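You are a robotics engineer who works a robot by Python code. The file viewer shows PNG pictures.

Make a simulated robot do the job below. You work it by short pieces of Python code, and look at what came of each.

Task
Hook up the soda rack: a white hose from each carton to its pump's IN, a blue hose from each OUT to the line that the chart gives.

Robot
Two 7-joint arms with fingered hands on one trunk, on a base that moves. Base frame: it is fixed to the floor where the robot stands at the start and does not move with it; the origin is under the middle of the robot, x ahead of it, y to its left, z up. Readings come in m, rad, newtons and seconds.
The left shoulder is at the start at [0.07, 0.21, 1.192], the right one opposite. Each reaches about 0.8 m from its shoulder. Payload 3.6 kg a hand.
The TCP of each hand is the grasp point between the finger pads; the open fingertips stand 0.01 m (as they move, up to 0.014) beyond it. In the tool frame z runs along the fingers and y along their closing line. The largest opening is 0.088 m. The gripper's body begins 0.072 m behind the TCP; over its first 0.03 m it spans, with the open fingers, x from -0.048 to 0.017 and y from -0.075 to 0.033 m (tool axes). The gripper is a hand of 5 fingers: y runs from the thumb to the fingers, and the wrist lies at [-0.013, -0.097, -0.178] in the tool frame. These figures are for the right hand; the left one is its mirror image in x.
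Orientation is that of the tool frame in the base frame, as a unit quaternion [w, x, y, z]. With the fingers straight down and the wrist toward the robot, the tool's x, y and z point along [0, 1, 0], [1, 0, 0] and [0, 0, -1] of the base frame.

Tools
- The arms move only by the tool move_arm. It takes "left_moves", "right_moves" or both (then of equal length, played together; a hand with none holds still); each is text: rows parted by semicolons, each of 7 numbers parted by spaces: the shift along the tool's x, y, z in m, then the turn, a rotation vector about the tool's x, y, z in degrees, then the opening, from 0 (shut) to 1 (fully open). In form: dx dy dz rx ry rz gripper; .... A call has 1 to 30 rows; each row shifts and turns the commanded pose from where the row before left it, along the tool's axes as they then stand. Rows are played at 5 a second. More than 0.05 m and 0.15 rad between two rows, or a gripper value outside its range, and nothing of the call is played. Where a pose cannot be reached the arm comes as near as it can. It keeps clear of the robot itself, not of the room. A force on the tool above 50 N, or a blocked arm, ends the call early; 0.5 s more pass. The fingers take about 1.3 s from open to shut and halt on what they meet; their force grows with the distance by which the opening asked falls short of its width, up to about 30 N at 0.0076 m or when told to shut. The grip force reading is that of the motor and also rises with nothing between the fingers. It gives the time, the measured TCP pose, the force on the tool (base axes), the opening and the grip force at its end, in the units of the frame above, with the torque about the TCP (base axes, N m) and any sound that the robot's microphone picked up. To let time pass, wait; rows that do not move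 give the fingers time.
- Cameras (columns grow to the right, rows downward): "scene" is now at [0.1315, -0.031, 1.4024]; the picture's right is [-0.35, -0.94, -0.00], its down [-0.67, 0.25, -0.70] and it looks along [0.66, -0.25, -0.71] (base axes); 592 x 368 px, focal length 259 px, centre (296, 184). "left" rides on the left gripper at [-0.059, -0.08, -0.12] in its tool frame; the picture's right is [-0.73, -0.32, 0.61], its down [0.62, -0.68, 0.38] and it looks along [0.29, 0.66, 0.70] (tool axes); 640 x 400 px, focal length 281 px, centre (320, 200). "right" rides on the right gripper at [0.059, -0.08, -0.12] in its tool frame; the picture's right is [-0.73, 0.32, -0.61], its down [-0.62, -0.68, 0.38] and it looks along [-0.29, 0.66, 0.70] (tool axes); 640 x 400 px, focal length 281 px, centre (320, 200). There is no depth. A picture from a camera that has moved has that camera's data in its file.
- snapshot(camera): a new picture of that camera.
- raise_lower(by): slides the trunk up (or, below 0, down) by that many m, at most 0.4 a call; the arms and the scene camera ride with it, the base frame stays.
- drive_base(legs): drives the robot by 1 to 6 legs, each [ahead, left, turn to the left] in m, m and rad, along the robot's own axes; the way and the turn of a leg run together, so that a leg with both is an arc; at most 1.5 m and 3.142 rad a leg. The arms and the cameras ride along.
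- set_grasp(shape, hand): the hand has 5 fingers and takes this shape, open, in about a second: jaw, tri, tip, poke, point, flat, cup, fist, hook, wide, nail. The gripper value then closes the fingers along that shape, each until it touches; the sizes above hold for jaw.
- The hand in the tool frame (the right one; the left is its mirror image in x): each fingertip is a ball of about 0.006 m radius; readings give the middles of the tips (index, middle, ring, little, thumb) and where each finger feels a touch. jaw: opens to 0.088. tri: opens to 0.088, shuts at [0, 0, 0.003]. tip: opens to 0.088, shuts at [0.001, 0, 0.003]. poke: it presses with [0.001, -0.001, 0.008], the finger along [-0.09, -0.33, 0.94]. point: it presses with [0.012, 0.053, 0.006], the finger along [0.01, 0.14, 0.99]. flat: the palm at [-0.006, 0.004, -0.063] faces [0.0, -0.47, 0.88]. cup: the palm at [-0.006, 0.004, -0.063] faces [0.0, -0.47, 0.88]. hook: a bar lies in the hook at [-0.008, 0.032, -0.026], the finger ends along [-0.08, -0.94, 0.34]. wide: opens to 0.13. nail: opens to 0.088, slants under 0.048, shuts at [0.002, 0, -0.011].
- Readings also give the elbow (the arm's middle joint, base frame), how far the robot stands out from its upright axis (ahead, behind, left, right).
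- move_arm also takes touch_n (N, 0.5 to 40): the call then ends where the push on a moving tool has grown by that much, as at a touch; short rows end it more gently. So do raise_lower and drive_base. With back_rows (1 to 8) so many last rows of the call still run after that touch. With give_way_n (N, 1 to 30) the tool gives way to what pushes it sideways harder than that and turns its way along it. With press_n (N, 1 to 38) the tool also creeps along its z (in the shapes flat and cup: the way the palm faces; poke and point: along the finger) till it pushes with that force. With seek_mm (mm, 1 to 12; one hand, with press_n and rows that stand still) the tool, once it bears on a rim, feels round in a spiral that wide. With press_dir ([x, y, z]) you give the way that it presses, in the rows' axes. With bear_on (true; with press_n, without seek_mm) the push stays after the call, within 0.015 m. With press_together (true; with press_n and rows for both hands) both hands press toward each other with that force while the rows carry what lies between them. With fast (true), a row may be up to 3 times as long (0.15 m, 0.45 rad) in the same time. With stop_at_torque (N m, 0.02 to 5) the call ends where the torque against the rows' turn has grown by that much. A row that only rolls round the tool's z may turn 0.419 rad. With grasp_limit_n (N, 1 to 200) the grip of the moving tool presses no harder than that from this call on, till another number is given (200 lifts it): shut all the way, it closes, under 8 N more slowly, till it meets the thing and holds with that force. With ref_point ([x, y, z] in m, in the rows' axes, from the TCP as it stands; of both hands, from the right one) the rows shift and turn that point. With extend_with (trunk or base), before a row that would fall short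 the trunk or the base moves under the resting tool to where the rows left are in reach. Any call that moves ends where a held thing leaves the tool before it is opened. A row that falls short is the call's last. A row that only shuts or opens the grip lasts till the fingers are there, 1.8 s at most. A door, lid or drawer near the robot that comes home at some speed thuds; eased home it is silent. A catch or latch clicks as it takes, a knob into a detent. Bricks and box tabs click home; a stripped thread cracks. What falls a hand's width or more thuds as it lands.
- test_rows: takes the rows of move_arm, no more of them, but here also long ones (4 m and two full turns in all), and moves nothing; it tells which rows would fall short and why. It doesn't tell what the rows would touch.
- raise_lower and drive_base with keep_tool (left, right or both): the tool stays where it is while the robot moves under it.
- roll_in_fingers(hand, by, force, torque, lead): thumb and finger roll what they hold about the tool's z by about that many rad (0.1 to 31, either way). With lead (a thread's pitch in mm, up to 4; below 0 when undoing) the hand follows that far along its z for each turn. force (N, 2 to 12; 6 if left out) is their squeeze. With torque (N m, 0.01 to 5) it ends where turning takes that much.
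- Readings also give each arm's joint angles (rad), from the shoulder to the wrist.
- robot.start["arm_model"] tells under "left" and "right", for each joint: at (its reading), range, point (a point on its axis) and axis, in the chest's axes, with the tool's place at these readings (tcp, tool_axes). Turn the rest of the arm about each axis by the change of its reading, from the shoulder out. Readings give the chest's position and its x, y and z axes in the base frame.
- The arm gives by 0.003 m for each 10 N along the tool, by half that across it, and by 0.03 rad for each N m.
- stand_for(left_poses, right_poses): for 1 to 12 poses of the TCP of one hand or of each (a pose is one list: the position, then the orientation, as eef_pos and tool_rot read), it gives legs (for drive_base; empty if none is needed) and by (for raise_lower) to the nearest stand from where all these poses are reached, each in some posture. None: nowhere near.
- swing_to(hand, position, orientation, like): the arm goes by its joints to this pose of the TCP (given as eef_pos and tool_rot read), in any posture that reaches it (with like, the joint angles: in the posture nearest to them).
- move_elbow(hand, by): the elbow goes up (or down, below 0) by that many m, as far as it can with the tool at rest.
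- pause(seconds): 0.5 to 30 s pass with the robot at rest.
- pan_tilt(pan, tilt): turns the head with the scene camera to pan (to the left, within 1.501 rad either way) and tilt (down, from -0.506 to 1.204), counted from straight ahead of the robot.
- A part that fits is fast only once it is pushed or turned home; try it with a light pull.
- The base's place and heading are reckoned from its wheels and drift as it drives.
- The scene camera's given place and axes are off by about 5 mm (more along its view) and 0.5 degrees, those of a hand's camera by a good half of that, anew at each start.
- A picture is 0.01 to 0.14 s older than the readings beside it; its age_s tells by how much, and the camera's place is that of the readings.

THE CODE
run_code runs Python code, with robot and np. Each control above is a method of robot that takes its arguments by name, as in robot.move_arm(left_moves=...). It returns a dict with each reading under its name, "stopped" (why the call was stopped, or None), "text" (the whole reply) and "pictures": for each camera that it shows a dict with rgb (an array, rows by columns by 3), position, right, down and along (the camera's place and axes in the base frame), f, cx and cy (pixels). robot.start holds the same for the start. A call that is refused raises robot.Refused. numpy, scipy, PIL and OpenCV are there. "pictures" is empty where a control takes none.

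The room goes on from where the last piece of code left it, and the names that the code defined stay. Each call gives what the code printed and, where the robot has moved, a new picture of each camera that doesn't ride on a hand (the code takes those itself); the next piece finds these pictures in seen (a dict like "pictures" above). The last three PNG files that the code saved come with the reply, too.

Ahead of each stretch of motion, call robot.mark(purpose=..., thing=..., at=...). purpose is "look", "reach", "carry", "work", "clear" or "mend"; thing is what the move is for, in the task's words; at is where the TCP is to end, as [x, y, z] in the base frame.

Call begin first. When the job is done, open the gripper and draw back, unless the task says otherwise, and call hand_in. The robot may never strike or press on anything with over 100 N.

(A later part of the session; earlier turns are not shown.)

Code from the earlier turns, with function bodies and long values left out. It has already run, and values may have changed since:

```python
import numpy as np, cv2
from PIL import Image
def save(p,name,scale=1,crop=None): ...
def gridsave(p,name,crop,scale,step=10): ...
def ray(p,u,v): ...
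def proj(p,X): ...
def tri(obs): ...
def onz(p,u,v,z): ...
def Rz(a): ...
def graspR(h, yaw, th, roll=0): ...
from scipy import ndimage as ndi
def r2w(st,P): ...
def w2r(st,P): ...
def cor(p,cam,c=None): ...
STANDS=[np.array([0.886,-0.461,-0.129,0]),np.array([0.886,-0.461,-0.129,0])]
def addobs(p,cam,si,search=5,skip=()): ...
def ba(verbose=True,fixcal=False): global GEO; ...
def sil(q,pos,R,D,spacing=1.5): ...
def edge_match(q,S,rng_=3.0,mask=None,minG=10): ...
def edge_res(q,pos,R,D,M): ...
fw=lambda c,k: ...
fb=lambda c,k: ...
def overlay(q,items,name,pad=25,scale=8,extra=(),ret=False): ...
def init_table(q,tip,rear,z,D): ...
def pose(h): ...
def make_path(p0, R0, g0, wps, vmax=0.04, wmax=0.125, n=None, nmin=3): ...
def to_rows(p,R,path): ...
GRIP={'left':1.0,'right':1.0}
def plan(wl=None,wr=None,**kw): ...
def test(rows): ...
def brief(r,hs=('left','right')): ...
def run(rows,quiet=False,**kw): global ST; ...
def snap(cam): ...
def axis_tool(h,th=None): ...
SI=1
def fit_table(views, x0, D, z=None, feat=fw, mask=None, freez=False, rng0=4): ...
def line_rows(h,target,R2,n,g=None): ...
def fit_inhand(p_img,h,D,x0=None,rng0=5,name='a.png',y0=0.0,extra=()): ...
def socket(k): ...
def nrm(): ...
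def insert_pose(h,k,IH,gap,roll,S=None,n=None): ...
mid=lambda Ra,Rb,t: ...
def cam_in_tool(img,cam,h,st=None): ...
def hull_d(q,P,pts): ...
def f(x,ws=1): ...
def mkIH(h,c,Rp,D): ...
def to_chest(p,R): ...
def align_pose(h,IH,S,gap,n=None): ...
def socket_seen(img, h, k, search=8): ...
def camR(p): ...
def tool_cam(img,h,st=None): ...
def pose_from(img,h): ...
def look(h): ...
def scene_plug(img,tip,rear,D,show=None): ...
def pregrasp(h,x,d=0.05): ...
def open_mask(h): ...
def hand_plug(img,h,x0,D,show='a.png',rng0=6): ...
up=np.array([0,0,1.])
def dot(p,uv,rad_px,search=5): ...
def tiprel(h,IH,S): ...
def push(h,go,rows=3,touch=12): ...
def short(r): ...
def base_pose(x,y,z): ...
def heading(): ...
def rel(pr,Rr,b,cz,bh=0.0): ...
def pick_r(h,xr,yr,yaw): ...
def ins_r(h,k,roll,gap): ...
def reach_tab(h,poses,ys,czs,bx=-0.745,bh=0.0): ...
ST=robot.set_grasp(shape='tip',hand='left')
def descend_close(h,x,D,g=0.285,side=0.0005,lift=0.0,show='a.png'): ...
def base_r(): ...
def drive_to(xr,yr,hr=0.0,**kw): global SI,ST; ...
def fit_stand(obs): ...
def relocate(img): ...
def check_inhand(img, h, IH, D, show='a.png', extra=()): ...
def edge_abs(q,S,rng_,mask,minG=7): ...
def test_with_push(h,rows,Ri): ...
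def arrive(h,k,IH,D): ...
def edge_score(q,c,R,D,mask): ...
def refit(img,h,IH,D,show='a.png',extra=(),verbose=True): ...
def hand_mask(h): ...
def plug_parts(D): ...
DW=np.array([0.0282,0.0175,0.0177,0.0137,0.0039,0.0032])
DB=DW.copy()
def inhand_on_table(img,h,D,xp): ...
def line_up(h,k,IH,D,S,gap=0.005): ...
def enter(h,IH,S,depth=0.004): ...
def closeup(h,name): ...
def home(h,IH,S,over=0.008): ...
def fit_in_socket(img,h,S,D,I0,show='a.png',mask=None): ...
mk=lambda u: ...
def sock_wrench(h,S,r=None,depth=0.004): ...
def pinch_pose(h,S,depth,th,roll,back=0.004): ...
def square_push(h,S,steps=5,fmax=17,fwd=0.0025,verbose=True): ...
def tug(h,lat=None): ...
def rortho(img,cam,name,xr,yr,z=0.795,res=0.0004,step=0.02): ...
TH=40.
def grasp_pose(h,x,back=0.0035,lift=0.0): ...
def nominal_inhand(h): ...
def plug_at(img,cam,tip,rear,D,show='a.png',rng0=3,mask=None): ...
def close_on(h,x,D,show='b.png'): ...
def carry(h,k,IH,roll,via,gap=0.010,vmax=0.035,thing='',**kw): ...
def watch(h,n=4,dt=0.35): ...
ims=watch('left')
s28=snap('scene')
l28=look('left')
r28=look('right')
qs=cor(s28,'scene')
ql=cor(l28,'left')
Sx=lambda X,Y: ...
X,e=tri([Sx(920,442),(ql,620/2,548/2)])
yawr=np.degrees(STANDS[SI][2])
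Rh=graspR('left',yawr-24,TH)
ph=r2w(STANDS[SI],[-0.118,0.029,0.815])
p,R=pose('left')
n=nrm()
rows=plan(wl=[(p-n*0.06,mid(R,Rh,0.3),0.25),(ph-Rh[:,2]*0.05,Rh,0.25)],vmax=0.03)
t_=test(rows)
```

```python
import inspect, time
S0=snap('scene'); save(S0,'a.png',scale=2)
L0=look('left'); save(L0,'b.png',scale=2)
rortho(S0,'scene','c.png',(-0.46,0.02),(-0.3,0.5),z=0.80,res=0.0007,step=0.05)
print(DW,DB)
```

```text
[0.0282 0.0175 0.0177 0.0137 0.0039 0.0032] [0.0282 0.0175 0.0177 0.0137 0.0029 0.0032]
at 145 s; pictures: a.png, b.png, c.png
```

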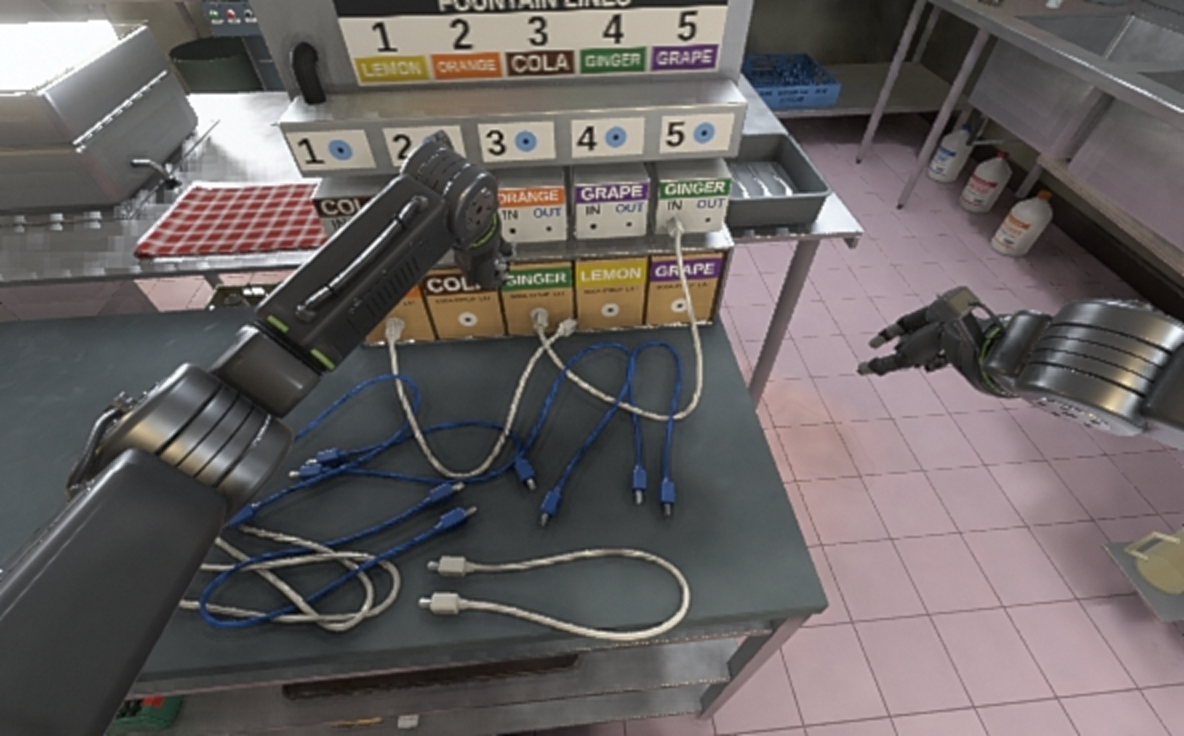

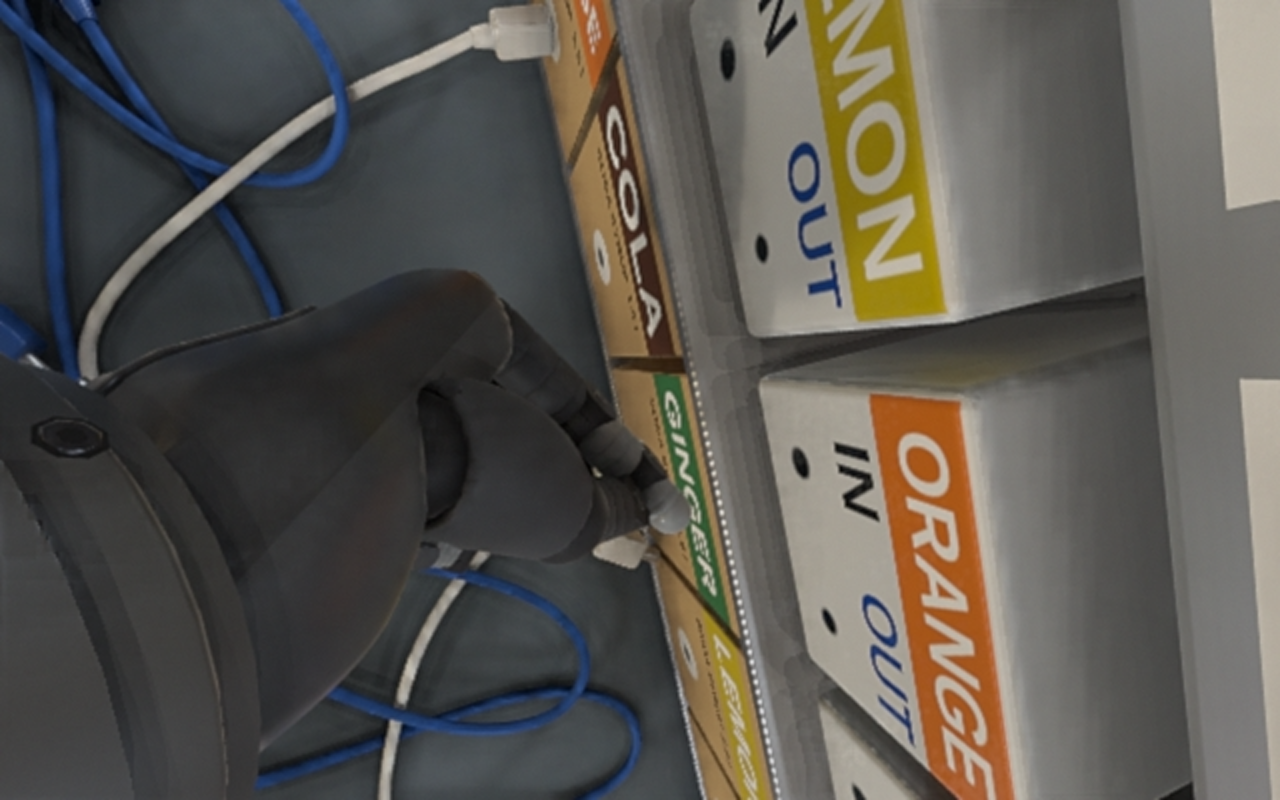

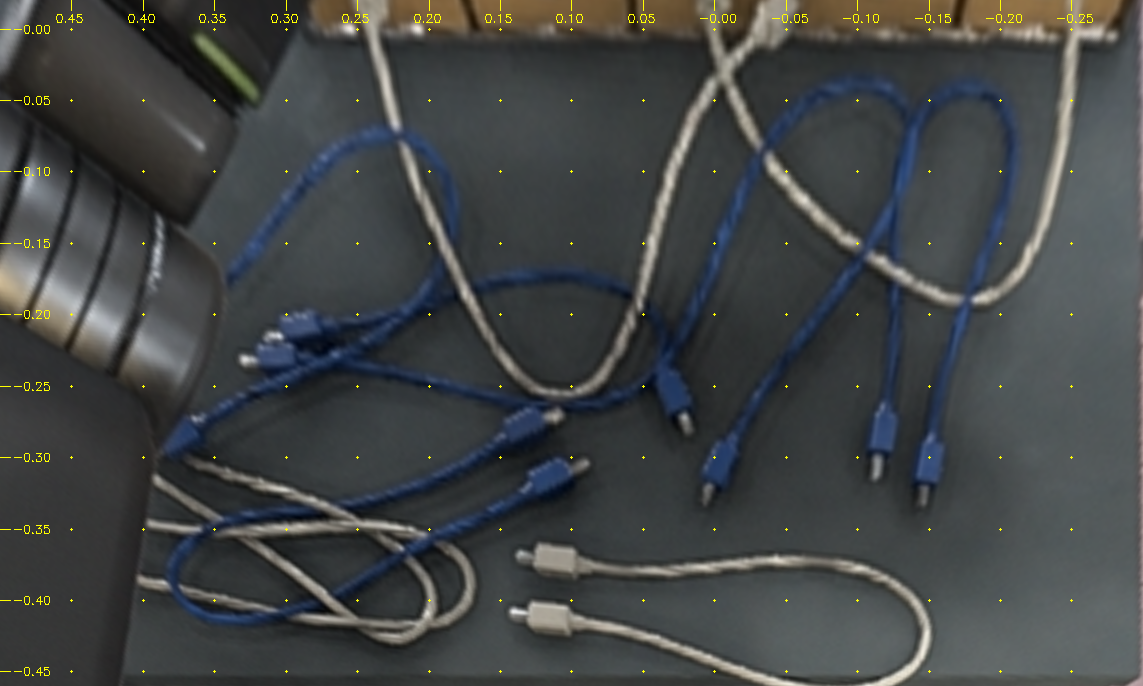

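```python
ST=robot.pause(seconds=0.5) if False else ST
h='left';st=STANDS[SI];yaw0=np.degrees(st[2])
Ph=r2w(st,np.array([-0.112,0.027,0.815]))
p,R=pose(h);n=nrm()
def tq(rows):
    t_=robot.test_rows(**{k+'_moves':';'.join(v[:30]) for k,v in rows.items()});return t_['text'].split('\n')[0][:150]
for yw,th,ro in [(-25,40,25),(-25,30,25),(-25,25,15),(-30,30,10),(-30,20,0),(-25,30,35)]:
    Rg=graspR(h,yaw0+yw,th,ro);pg=Ph-Rg[:,2]*0.003
    W=[(p-n*0.05,mid(R,Rg,0.25),0.2),(pg-Rg[:,2]*0.055,Rg,0.35),(pg,Rg,0.35)]
    rows=plan(wl=W);print(yw,th,ro,len(rows[h]),tq(rows))
```

```text
-25 40 25 8 every row is in reach
-25 30 25 9 every row is in reach
-25 25 15 10 every row is in reach
-30 30 10 11 every row is in reach
-30 20 0 12 every row is in reach
-25 30 35 8 every row is in reach
at 145 s; pictures: scene
```

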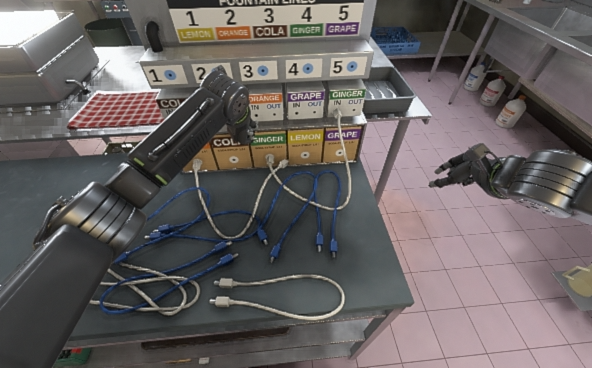

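```python
Rg=graspR(h,yaw0-25,30,15);pg=Ph-Rg[:,2]*0.003
W=[(p-n*0.05,mid(R,Rg,0.25),0.2),(pg-Rg[:,2]*0.05,Rg,0.35)]
rows=plan(wl=W);print(tq(rows))
robot.mark(purpose='mend',thing='white hose of the ORANGE carton',at=pg.tolist())
r=run(rows,quiet=True);short(r);print(r['stopped'],r['left_contact_force'],r['left_joint angles'])
L1=look('left');gridsave(L1,'a.png',(220,140,520,380),4,10)
gridsave(S0,'b.png',(220,140,320,250),9,5)
```

```text
every row is in reach
None [0.3, -0.4, 0.0] [1.274, 0.401, -1.648, 1.487, 0.686, -1.337, 2.63]
at 148 s; pictures: scene, a.png, b.png
```

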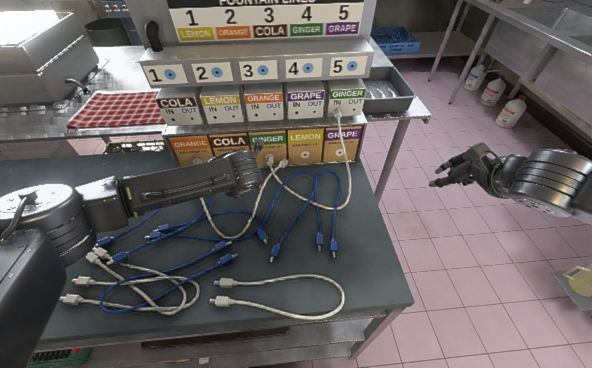

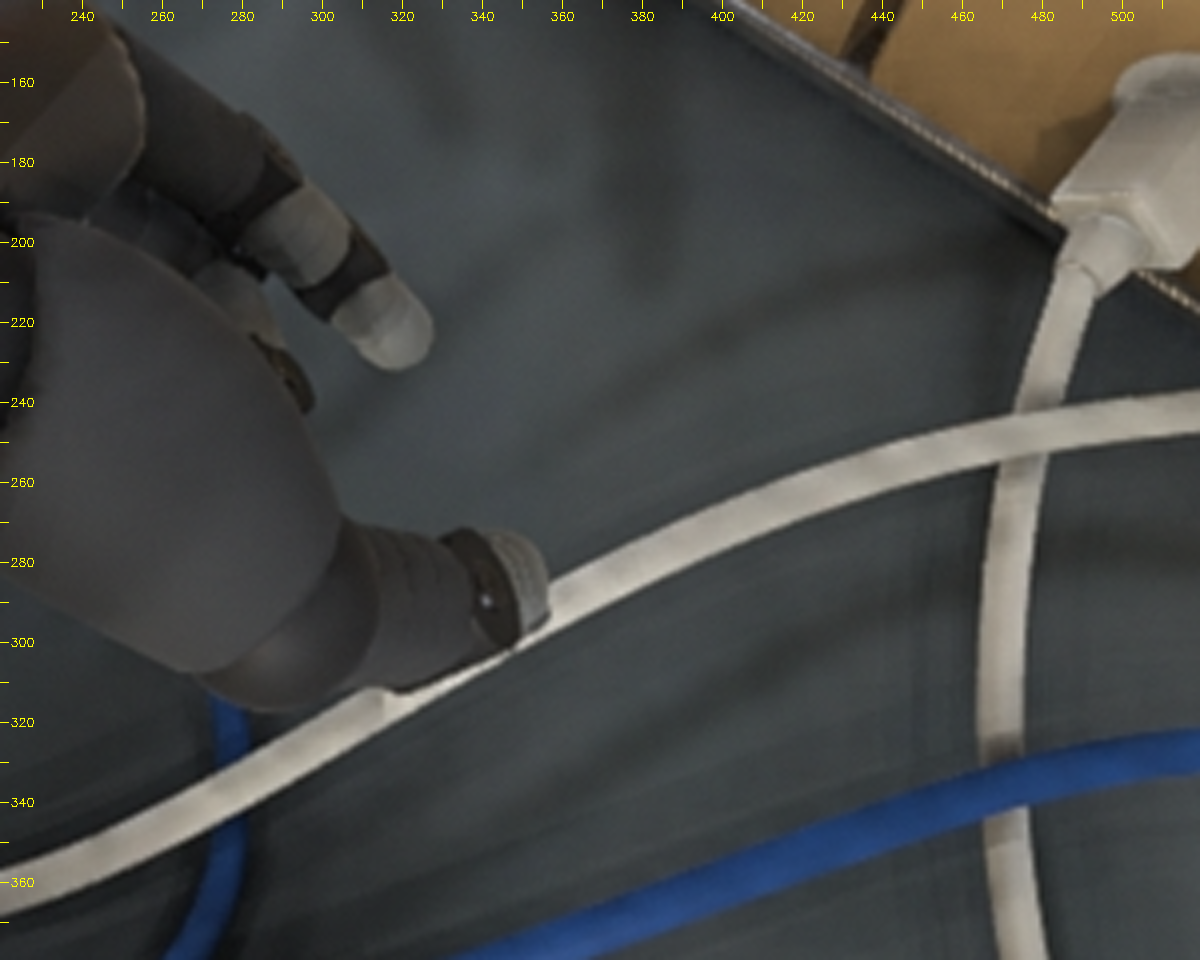

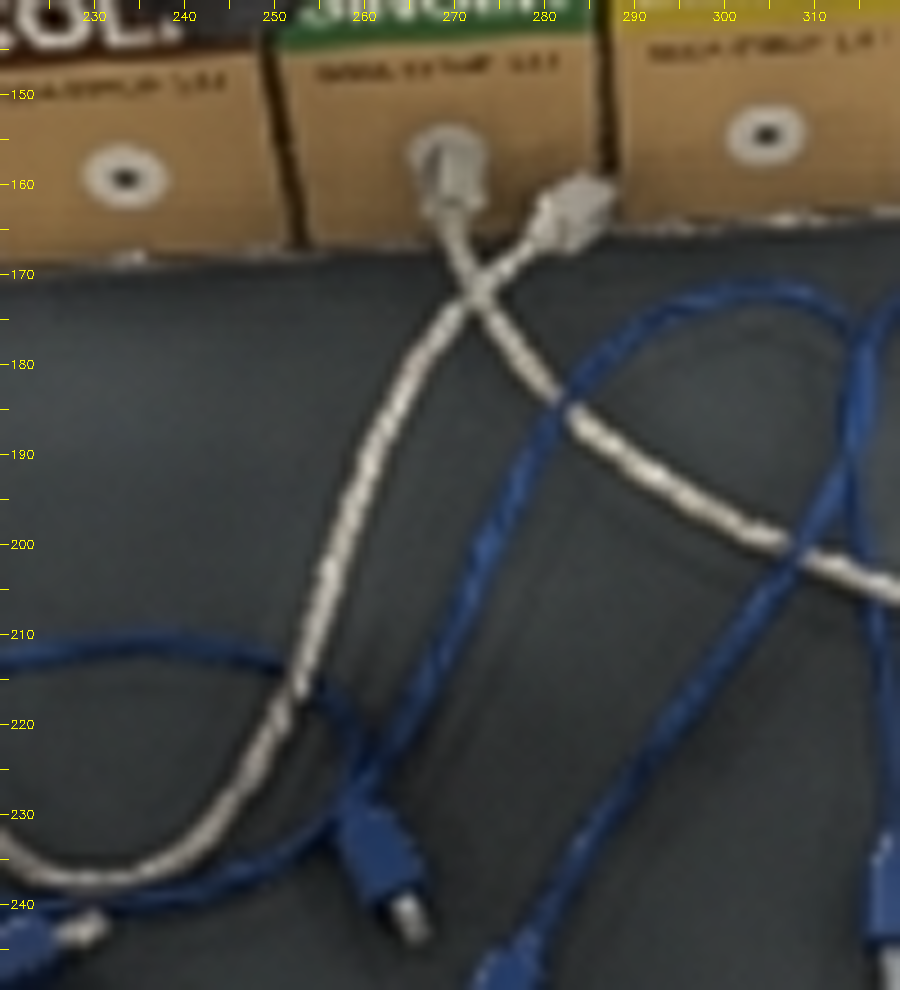

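```python
qs=cor(S0,'scene');qh=cor(L1,'left')
def ridge(img,pts,half=5,sgn=1):
    g=img['rgb'].astype(float).mean(2)*sgn;pts=np.array(pts,float);out=[];ws=[]
    T=np.gradient(pts,axis=0);T/=np.linalg.norm(T,axis=1)[:,None]
    for c,t in zip(pts,T):
        nn=np.array([-t[1],t[0]]);s=np.linspace(-half,half,81)
        v=np.mean([ndi.map_coordinates(g,[(c+t*k)[1]+s*nn[1]-0.5,(c+t*k)[0]+s*nn[0]-0.5],order=1) for k in (-1,0,1)],0)
        lo=np.percentile(v,10);hi=np.percentile(v,95);m=v>(lo+hi)/2
        out.append(c+nn*s[m].mean());ws.append(m.sum()*(s[1]-s[0]))
    return np.array(out),np.array(ws)
ps,_=ridge(S0,[(270,175),(266.5,179.5),(263.5,184.5),(261,190),(258.5,197),(256,204),(254.3,211),(251,220)],4)
ph,wh=ridge(L1,[(260,344),(290,329),(365,286),(385,275),(405,266),(425,258),(445,252),(462,248)],11)
from scipy.interpolate import splprep,splev
tck,_=splprep(ps.T,s=0.3,k=2);cur=np.array(splev(np.linspace(-0.1,1.1,500),tck)).T
HP=[]
for u,w in zip(ph,wh):
    o,d=ray(qh,*u);ts=np.linspace(0.12,0.26,281);X=o+ts[:,None]*d
    e=[np.min(np.linalg.norm(cur-proj(qs,x),axis=1)) for x in X];i=np.argmin(e);HP.append(X[i])
    zc=(X[i]-qh['position'])@qh['along']
    print(u.round(1),w2r(st,X[i]).round(4),round(e[i],2),'sens px/mm',round((e[min(i+10,280)]+e[max(i-10,0)])/10,2),'diam mm',round(w*zc/qh['f']*1e3,1))
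```

```text
[261.2 346.5] [-0.1972  0.0519  0.813 ] 0.02 sens px/mm 0.07 diam mm 6.7
[290.8 330.4] [-0.1775  0.0443  0.8192] 0.01 sens px/mm 0.07 diam mm 6.6
[366.  287.8] [-0.1285  0.0269  0.8304] 0.02 sens px/mm 0.09 diam mm 6.6
[386.5 278. ] [-0.1162  0.0216  0.8329] 0.02 sens px/mm 0.09 diam mm 6.4
[406.4 269.3] [-0.1043  0.0162  0.8341] 0.05 sens px/mm 0.1 diam mm 6.5
[426.4 261.9] [-0.0931  0.0103  0.8356] 0.04 sens px/mm 0.1 diam mm 6.4
[446.  255.6] [-0.0829  0.0042  0.8375] 0.05 sens px/mm 0.1 diam mm 6.6
[462.9 251.6] [-0.0756 -0.0013  0.8404] 0.05 sens px/mm 0.1 diam mm 6.1
at 148 s; pictures: none, as the robot has not moved
```

```python
Pg=r2w(st,np.array([-0.110,0.019,0.8325]))
p,R=pose(h);pg=Pg-R[:,2]*0.0005
rows=plan(wl=[(pg,Rg,0.27)],vmax=0.018);print(tq(rows))
r=run(rows,quiet=True);short(r);print(r['stopped'],r['left_contact_force'],r.get('left_touch'),r['left_fingertips'])
L2=look('left');gridsave(L2,'a.png',(250,150,490,330),5,10)
q2=cor(L2,'left');print([proj(q2,x).round(1) for x in HP])
```

```text
every row is in reach
None [0.8, -0.9, 0.3] None [[0.0003, 0.0183, 0.003], [0.0074, -0.0038, -0.039], [0.0214, -0.0059, -0.0469], [0.0302, -0.0071, -0.0518], [0.0, -0.0185, 0.0021]]
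[array([183.6, 330.3]), array([214.7, 312.3]), array([296.3, 264.7]), array([318.7, 253.7]), array([340.9, 244.1]), array([362.9, 235.8]), array([384.2, 228.6]), array([402. , 223.7])]
at 149 s; pictures: scene, a.png
```

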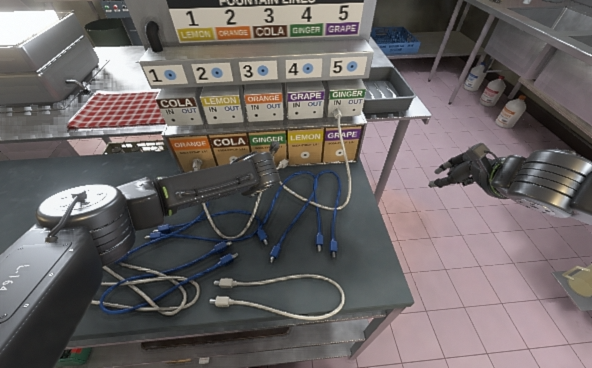

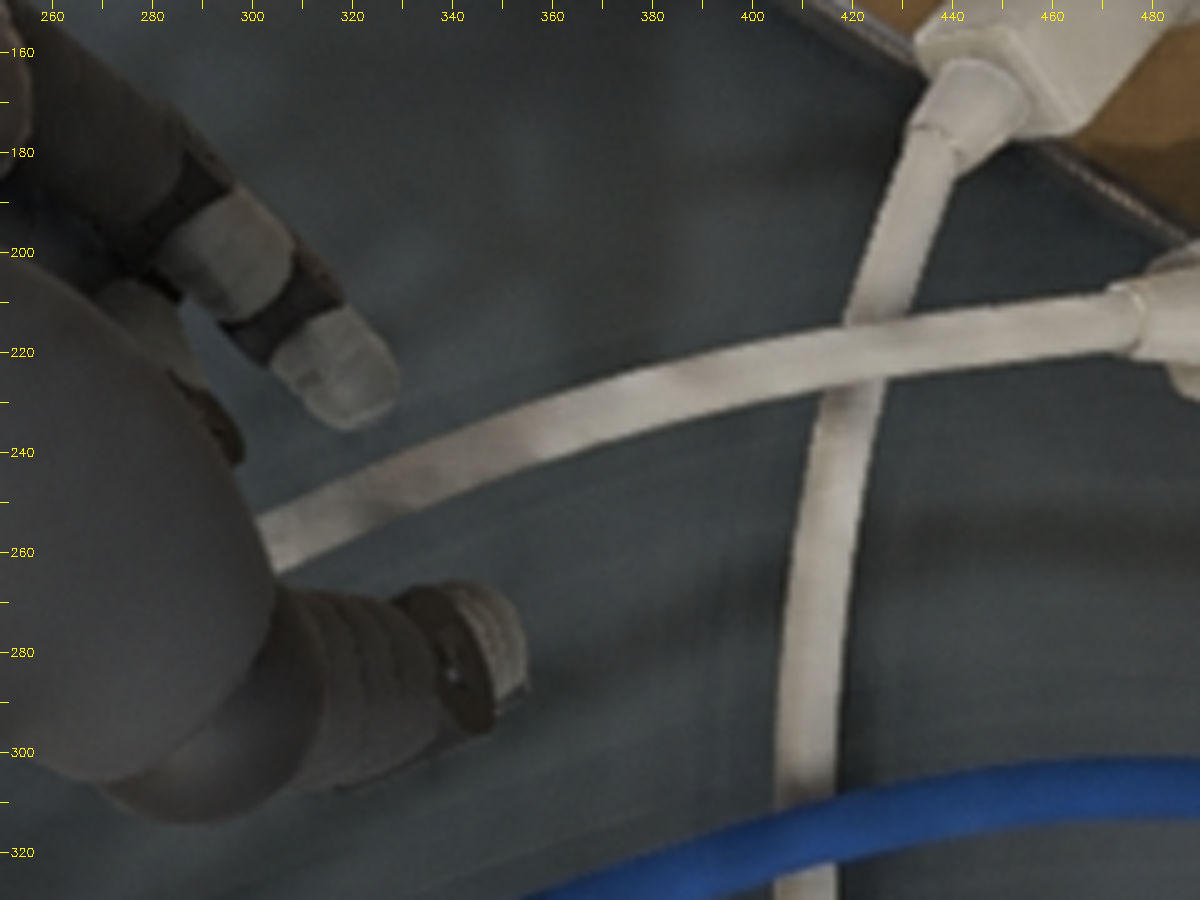

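```python
ph2,wh2=ridge(L2,[(308,255),(325,247),(345,239),(365,232),(385,226),(402,222),(445,217),(465,215)],12)
print(ph2.round(1),wh2.round(1))
tck,_=splprep(ph2.T,s=0.3,k=2);cur=np.array(splev(np.linspace(-0.15,1.1,800),tck)).T
p,R=pose(h)
for u,w in list(zip(ph,wh))[2:]:
    o,d=ray(qh,*u);ts=np.linspace(0.12,0.26,281);X=o+ts[:,None]*d
    e=[np.min(np.linalg.norm(cur-proj(q2,x),axis=1)) for x in X];i=np.argmin(e)
    print(w2r(st,X[i]).round(4),'tool',(R.T@(X[i]-p)*1e3).round(1),round(e[i],2),'sens',round((e[min(i+10,280)]+e[max(i-10,0)])/10,2))
print(proj(q2,p+R@np.array(r['left_fingertips'][0])),proj(q2,p+R@np.array(r['left_fingertips'][4])))
```

```text
[[308.8 256.8]
 [325.  246.9]
 [345.6 240.7]
 [365.6 234. ]
 [385.6 228.3]
 [402.3 224.2]
 [445.  217.4]
 [465.  215.1]] [11.4  9.  11.1 11.7 11.1 11.4 11.4 11.4]
[-0.1268  0.0274  0.8206] tool [20.8  4.1  1. ] 0.11 sens 0.39
[-0.1185  0.0214  0.8421] tool [  2.   -3.3 -11.6] 0.08 sens 0.41
[-0.1064  0.0162  0.8408] tool [-8.8 -2.6 -4.1] 0.08 sens 0.3
[-0.0944  0.0104  0.8388] tool [-19.4  -2.3   4.3] 0.12 sens 0.27
[-0.0827  0.0042  0.8371] tool [-30.   -2.6  12.5] 0.08 sens 0.25
[-0.074  -0.0016  0.8373] tool [-38.8  -4.2  17.8] 0.05 sens 0.23
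[320.373  227.7526] [343.3234 280.9422]
at 149 s; pictures: none, as the robot has not moved
```

```python
r=run({h:['0 0.001 -0.003 0 0 0 0.2','0 0 0 0 0 0 0']},quiet=True,grasp_limit_n=10)
print(r['stopped'],r['left_contact_force'],r['left_gripper_width'],r['left_grip_force'],r.get('left_touch'),np.array(r['left_fingertips'])[[0,4]])
L3=look('left');save(L3,'a.png',scale=2)
```

```text
None [-0.5, 0.5, -0.2] 0.0 10.2 None [[-0.0061  0.0037  0.004 ]
 [-0.0016 -0.0067  0.0031]]
at 151 s; pictures: scene, a.png
```

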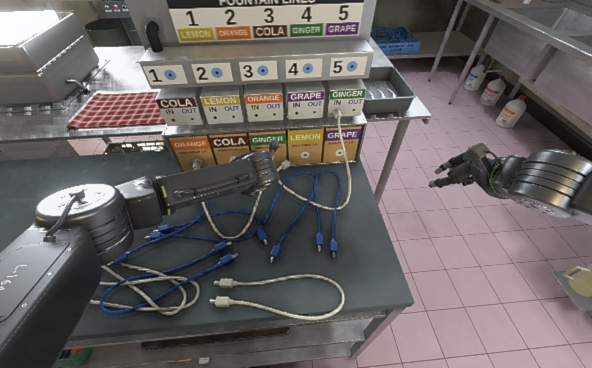

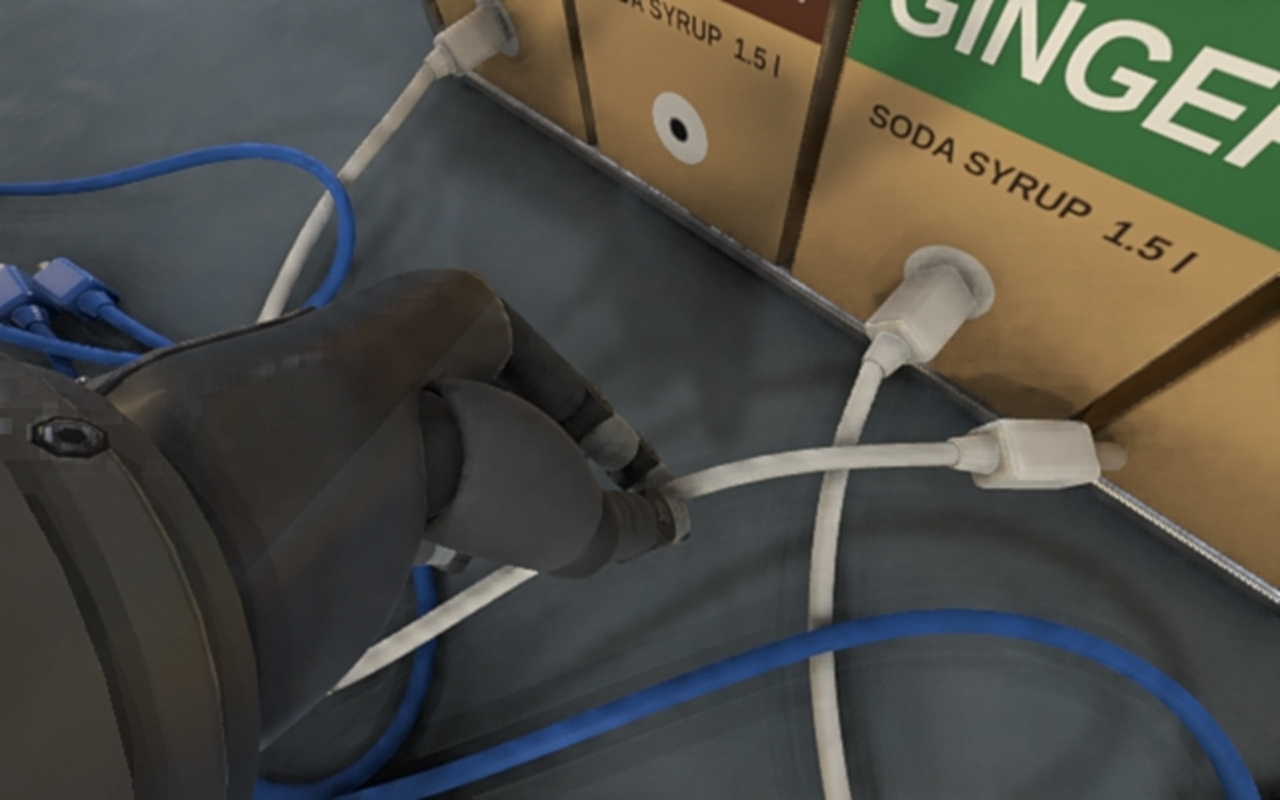

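```python
r=run({h:['0 0 -0.0025 0 0 0 0.13','0 0 -0.002 0 0 0 0.13','0 0 0 0 0 0 0']},quiet=True,grasp_limit_n=8)
print(r['stopped'],r['left_contact_force'],r['left_gripper_width'],r['left_grip_force'],r.get('left_touch'),np.array(r['left_fingertips'])[[0,4]])
L3=look('left');gridsave(L3,'a.png',(250,150,570,330),4,10)
```

```text
None [-0.1, -0.5, 0.2] 0.0 7.9 None [[-0.0026  0.005   0.0034]
 [-0.0011 -0.0083  0.0036]]
at 153 s; pictures: scene, a.png
```

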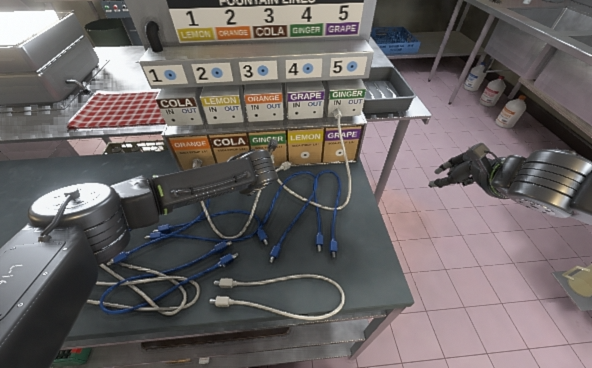

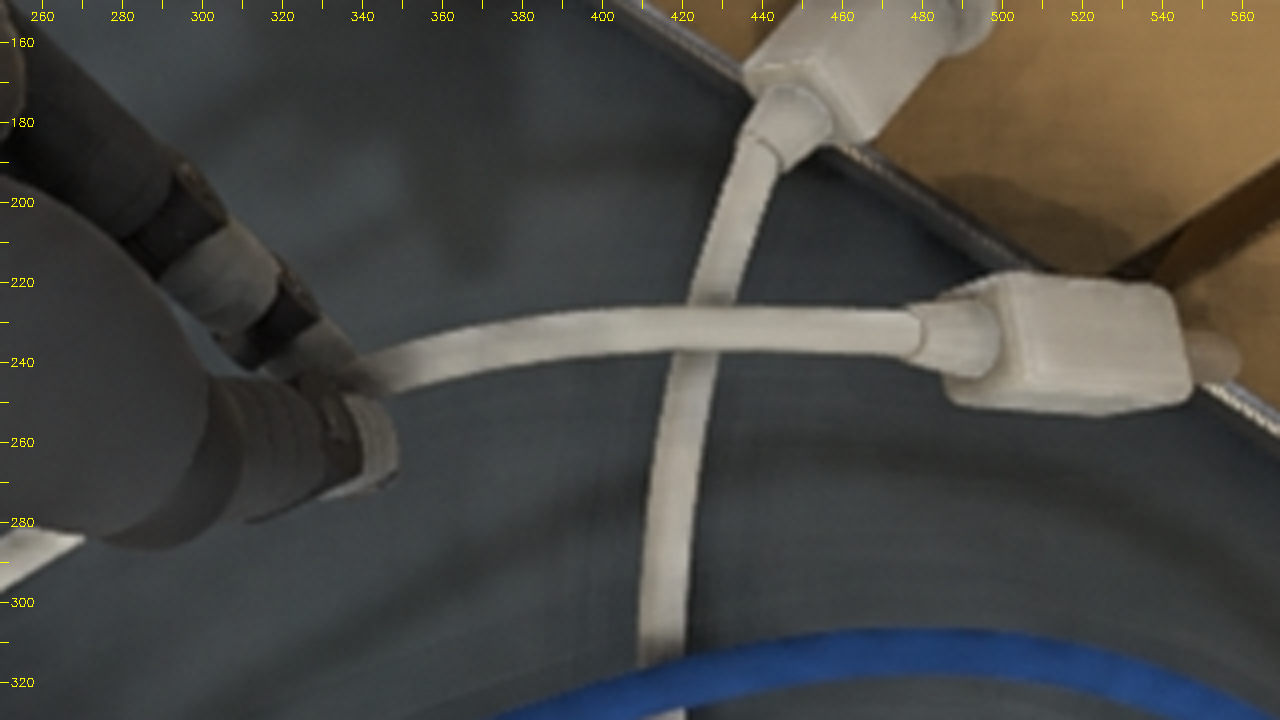

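```python
p,R=pose(h)
P2=r2w(st,np.array([-0.178,0.135,0.818]));R2=graspR(h,yaw0-35,30,10)
W=[(p+up*0.03+Rz(st[2])@[-0.02,0.015,0],R,0),(P2+up*0.035+Rz(st[2])@[0.0,-0.01,0],R2,0),(P2,R2,0)]
rows=plan(wl=W,vmax=0.03);print(len(rows[h]),tq(rows))
robot.mark(purpose='mend',thing='white hose of the ORANGE carton',at=P2.tolist())
r=run(rows,quiet=True);short(r)
print(r['stopped'],r['left_contact_force'],r['left_gripper_width'],r['left_grip_force'],r.get('left_touch'),np.array(r['left_fingertips'])[[0,4]])
L4=look('left');save(L4,'a.png',scale=2)
```

```text
8 every row is in reach
None [0.0, -0.2, 0.3] 0.0 7.9 None [[-0.0026  0.005   0.0034]
 [-0.0002 -0.0067  0.0042]]
at 156 s; pictures: scene, a.png
```

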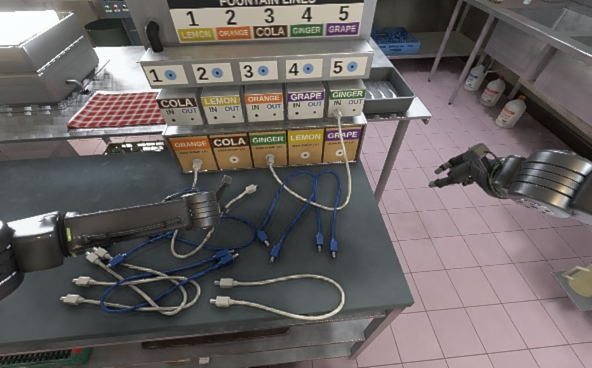

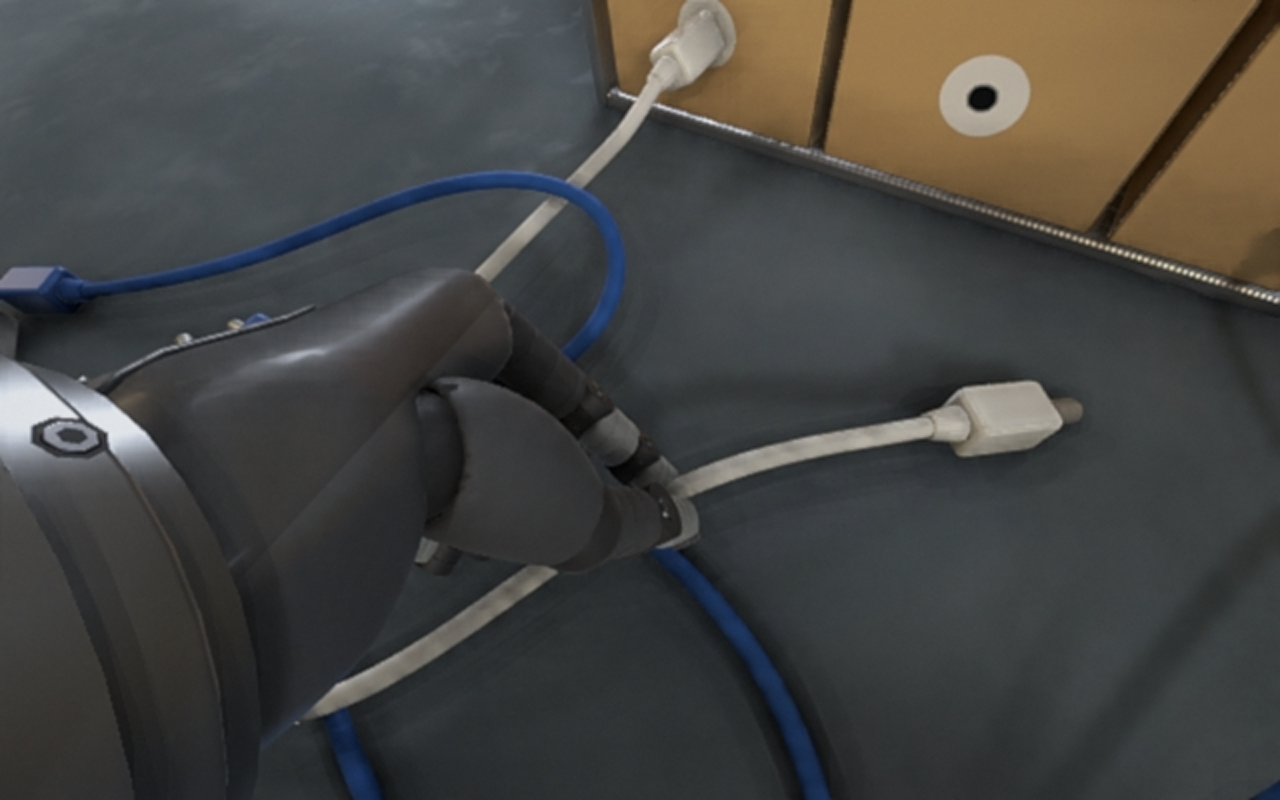

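```python
x=plug_at(L4,'left',(539,204),(482,212),DW,show='a.png')
pg,Rg=pregrasp(h,x);p,R=pose(h)
W=[(p-R[:,2]*0.003,R,0.25),(p-R[:,2]*0.028,mid(R,Rg,0.3),0.3),(pg,Rg,0.32)]
rows=plan(wl=W,vmax=0.03);print(rows[h],tq(rows))
```

```text
plug [ 0.8125 -0.4011 -1.0247  0.7992] rack frame [-0.095  0.062  0.799] yaw_r -50.6 0.44 93
['0.00000 -0.00000 -0.01204 0.089 -0.982 2.163 0.2681', '-0.01124 0.00004 -0.00433 0.182 -2.007 4.420 0.3019', '-0.01669 0.00140 0.00668 0.170 -1.867 4.113 0.3078', '-0.01973 0.00323 0.01464 0.157 -1.730 3.811 0.3136', '-0.01427 0.00342 0.01141 0.118 -1.297 2.858 0.3180', '-0.00645 0.00193 0.00547 0.055 -0.605 1.334 0.3200'] every row is in reach
at 156 s; pictures: scene, a.png
```

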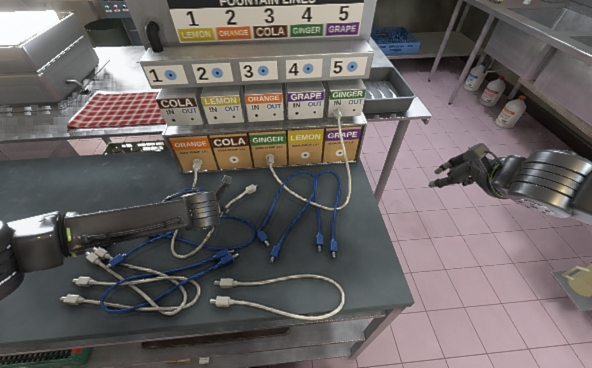

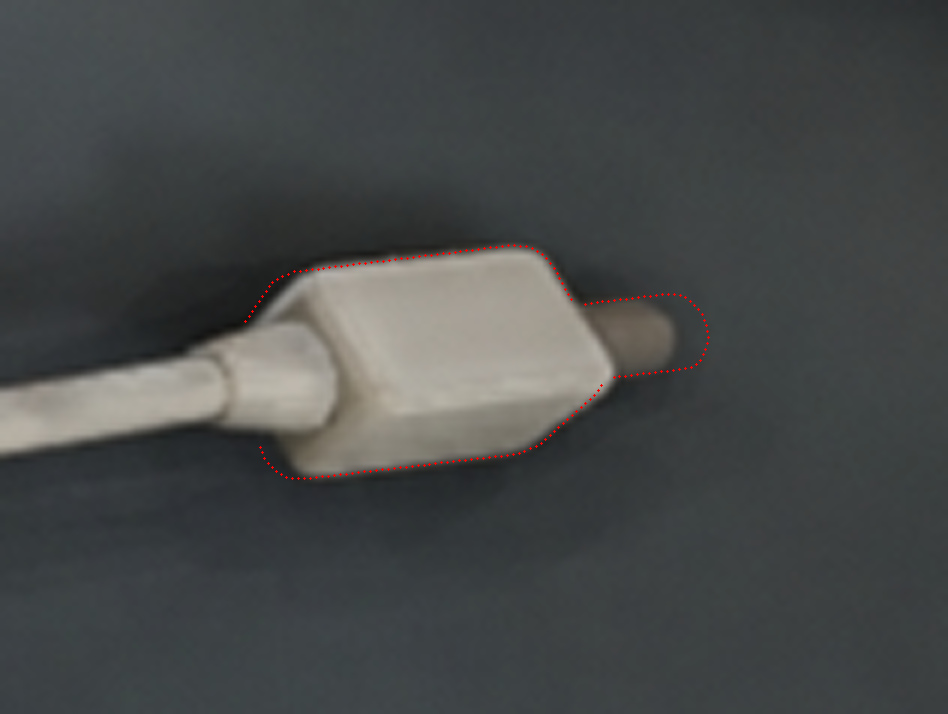

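```python
GRIP[h]=0.25
W=[(p-R[:,2]*0.022,mid(R,Rg,0.2),0.3),(pg,Rg,0.32)]
rows=plan(wl=W,vmax=0.03);rows[h]=['0 0 0 0 0 0 0.25']+rows[h]
robot.mark(purpose='reach',thing='free plug of the ORANGE white hose',at=grasp_pose(h,x)[0].tolist())
r=run(rows,quiet=True,grasp_limit_n=14);short(r)
L5=look('left');x,rms,nn=hand_plug(L5,h,x,DW,rng0=8);save(L5,'b.png',scale=2)
```

```text
hand plug [ 0.8169 -0.4023 -0.8092  0.7992] yaw -46.4 shift mm [ 4.3 -1.2] 0.22 92
at 159 s; pictures: scene, a.png, b.png
```

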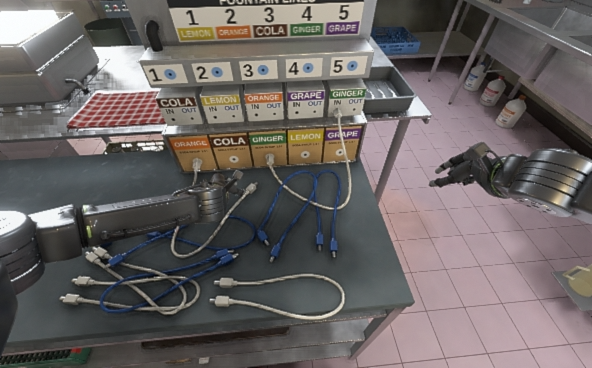

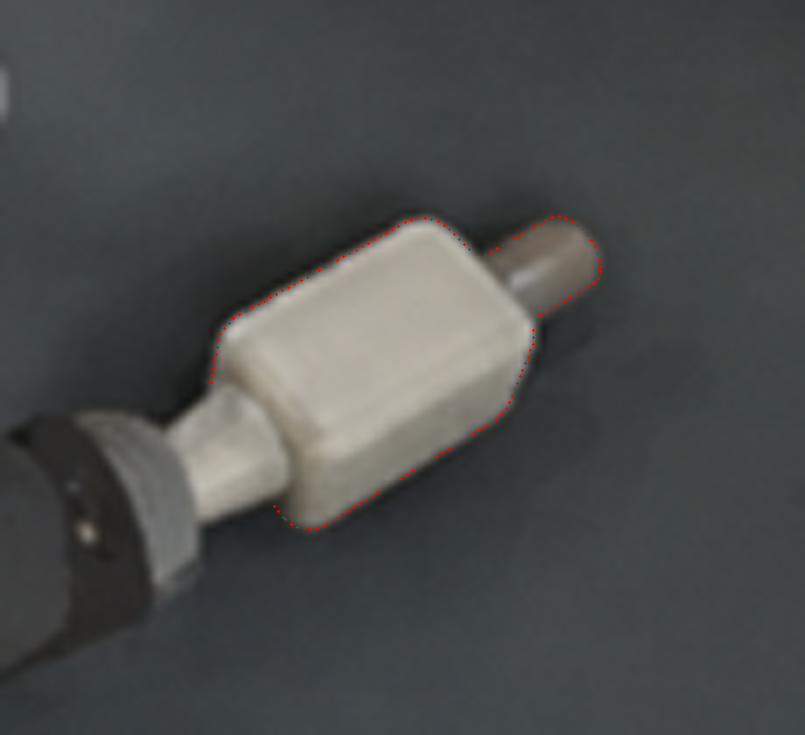

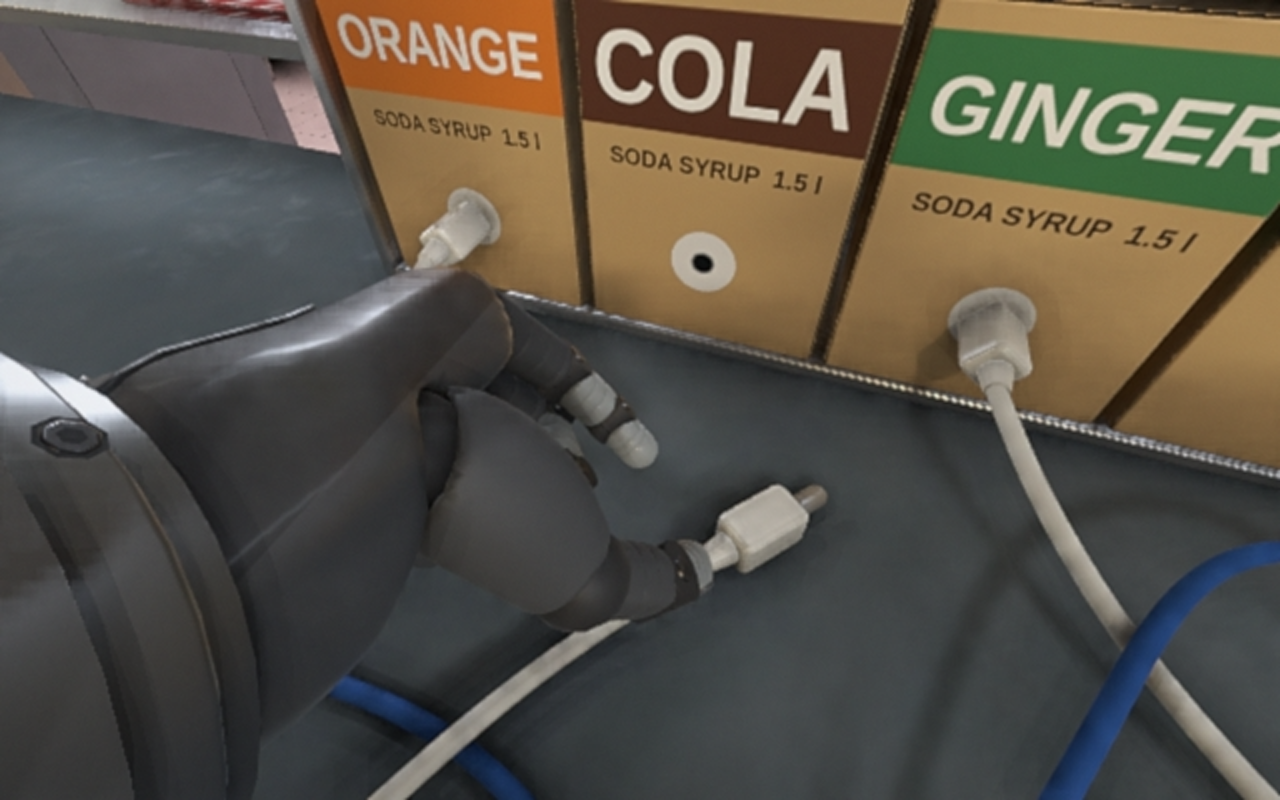

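```python
pg,Rg=grasp_pose(h,x)
txt=tq(plan(wl=[(pg,Rg,0.285)],vmax=0.016));print(txt)
if 'every row' in txt:
    IH=descend_close(h,x,DW)
    print(ST['left_joint angles'])
```

```text
every row is in reach
down: err mm [-0.5  1.4 -0.5] F [0.4, 0.2, 0.5] None None
closed: w 0.0132 gf 13.9 [[-0.001, 0.0075, 0.0027], None, None, None, [-0.0001, -0.0091, 0.0019]] [[-0.0007, 0.0109, 0.0034], [-0.0005, -0.013, 0.0017]]
on table: offset mm [-0.2 -0.6  1.4] rot [-0.1  0.2  0.5] 0.22 74
[1.127, 0.377, -1.735, 1.309, 0.199, -1.061, 2.667]
at 162 s; pictures: scene, a.png
```

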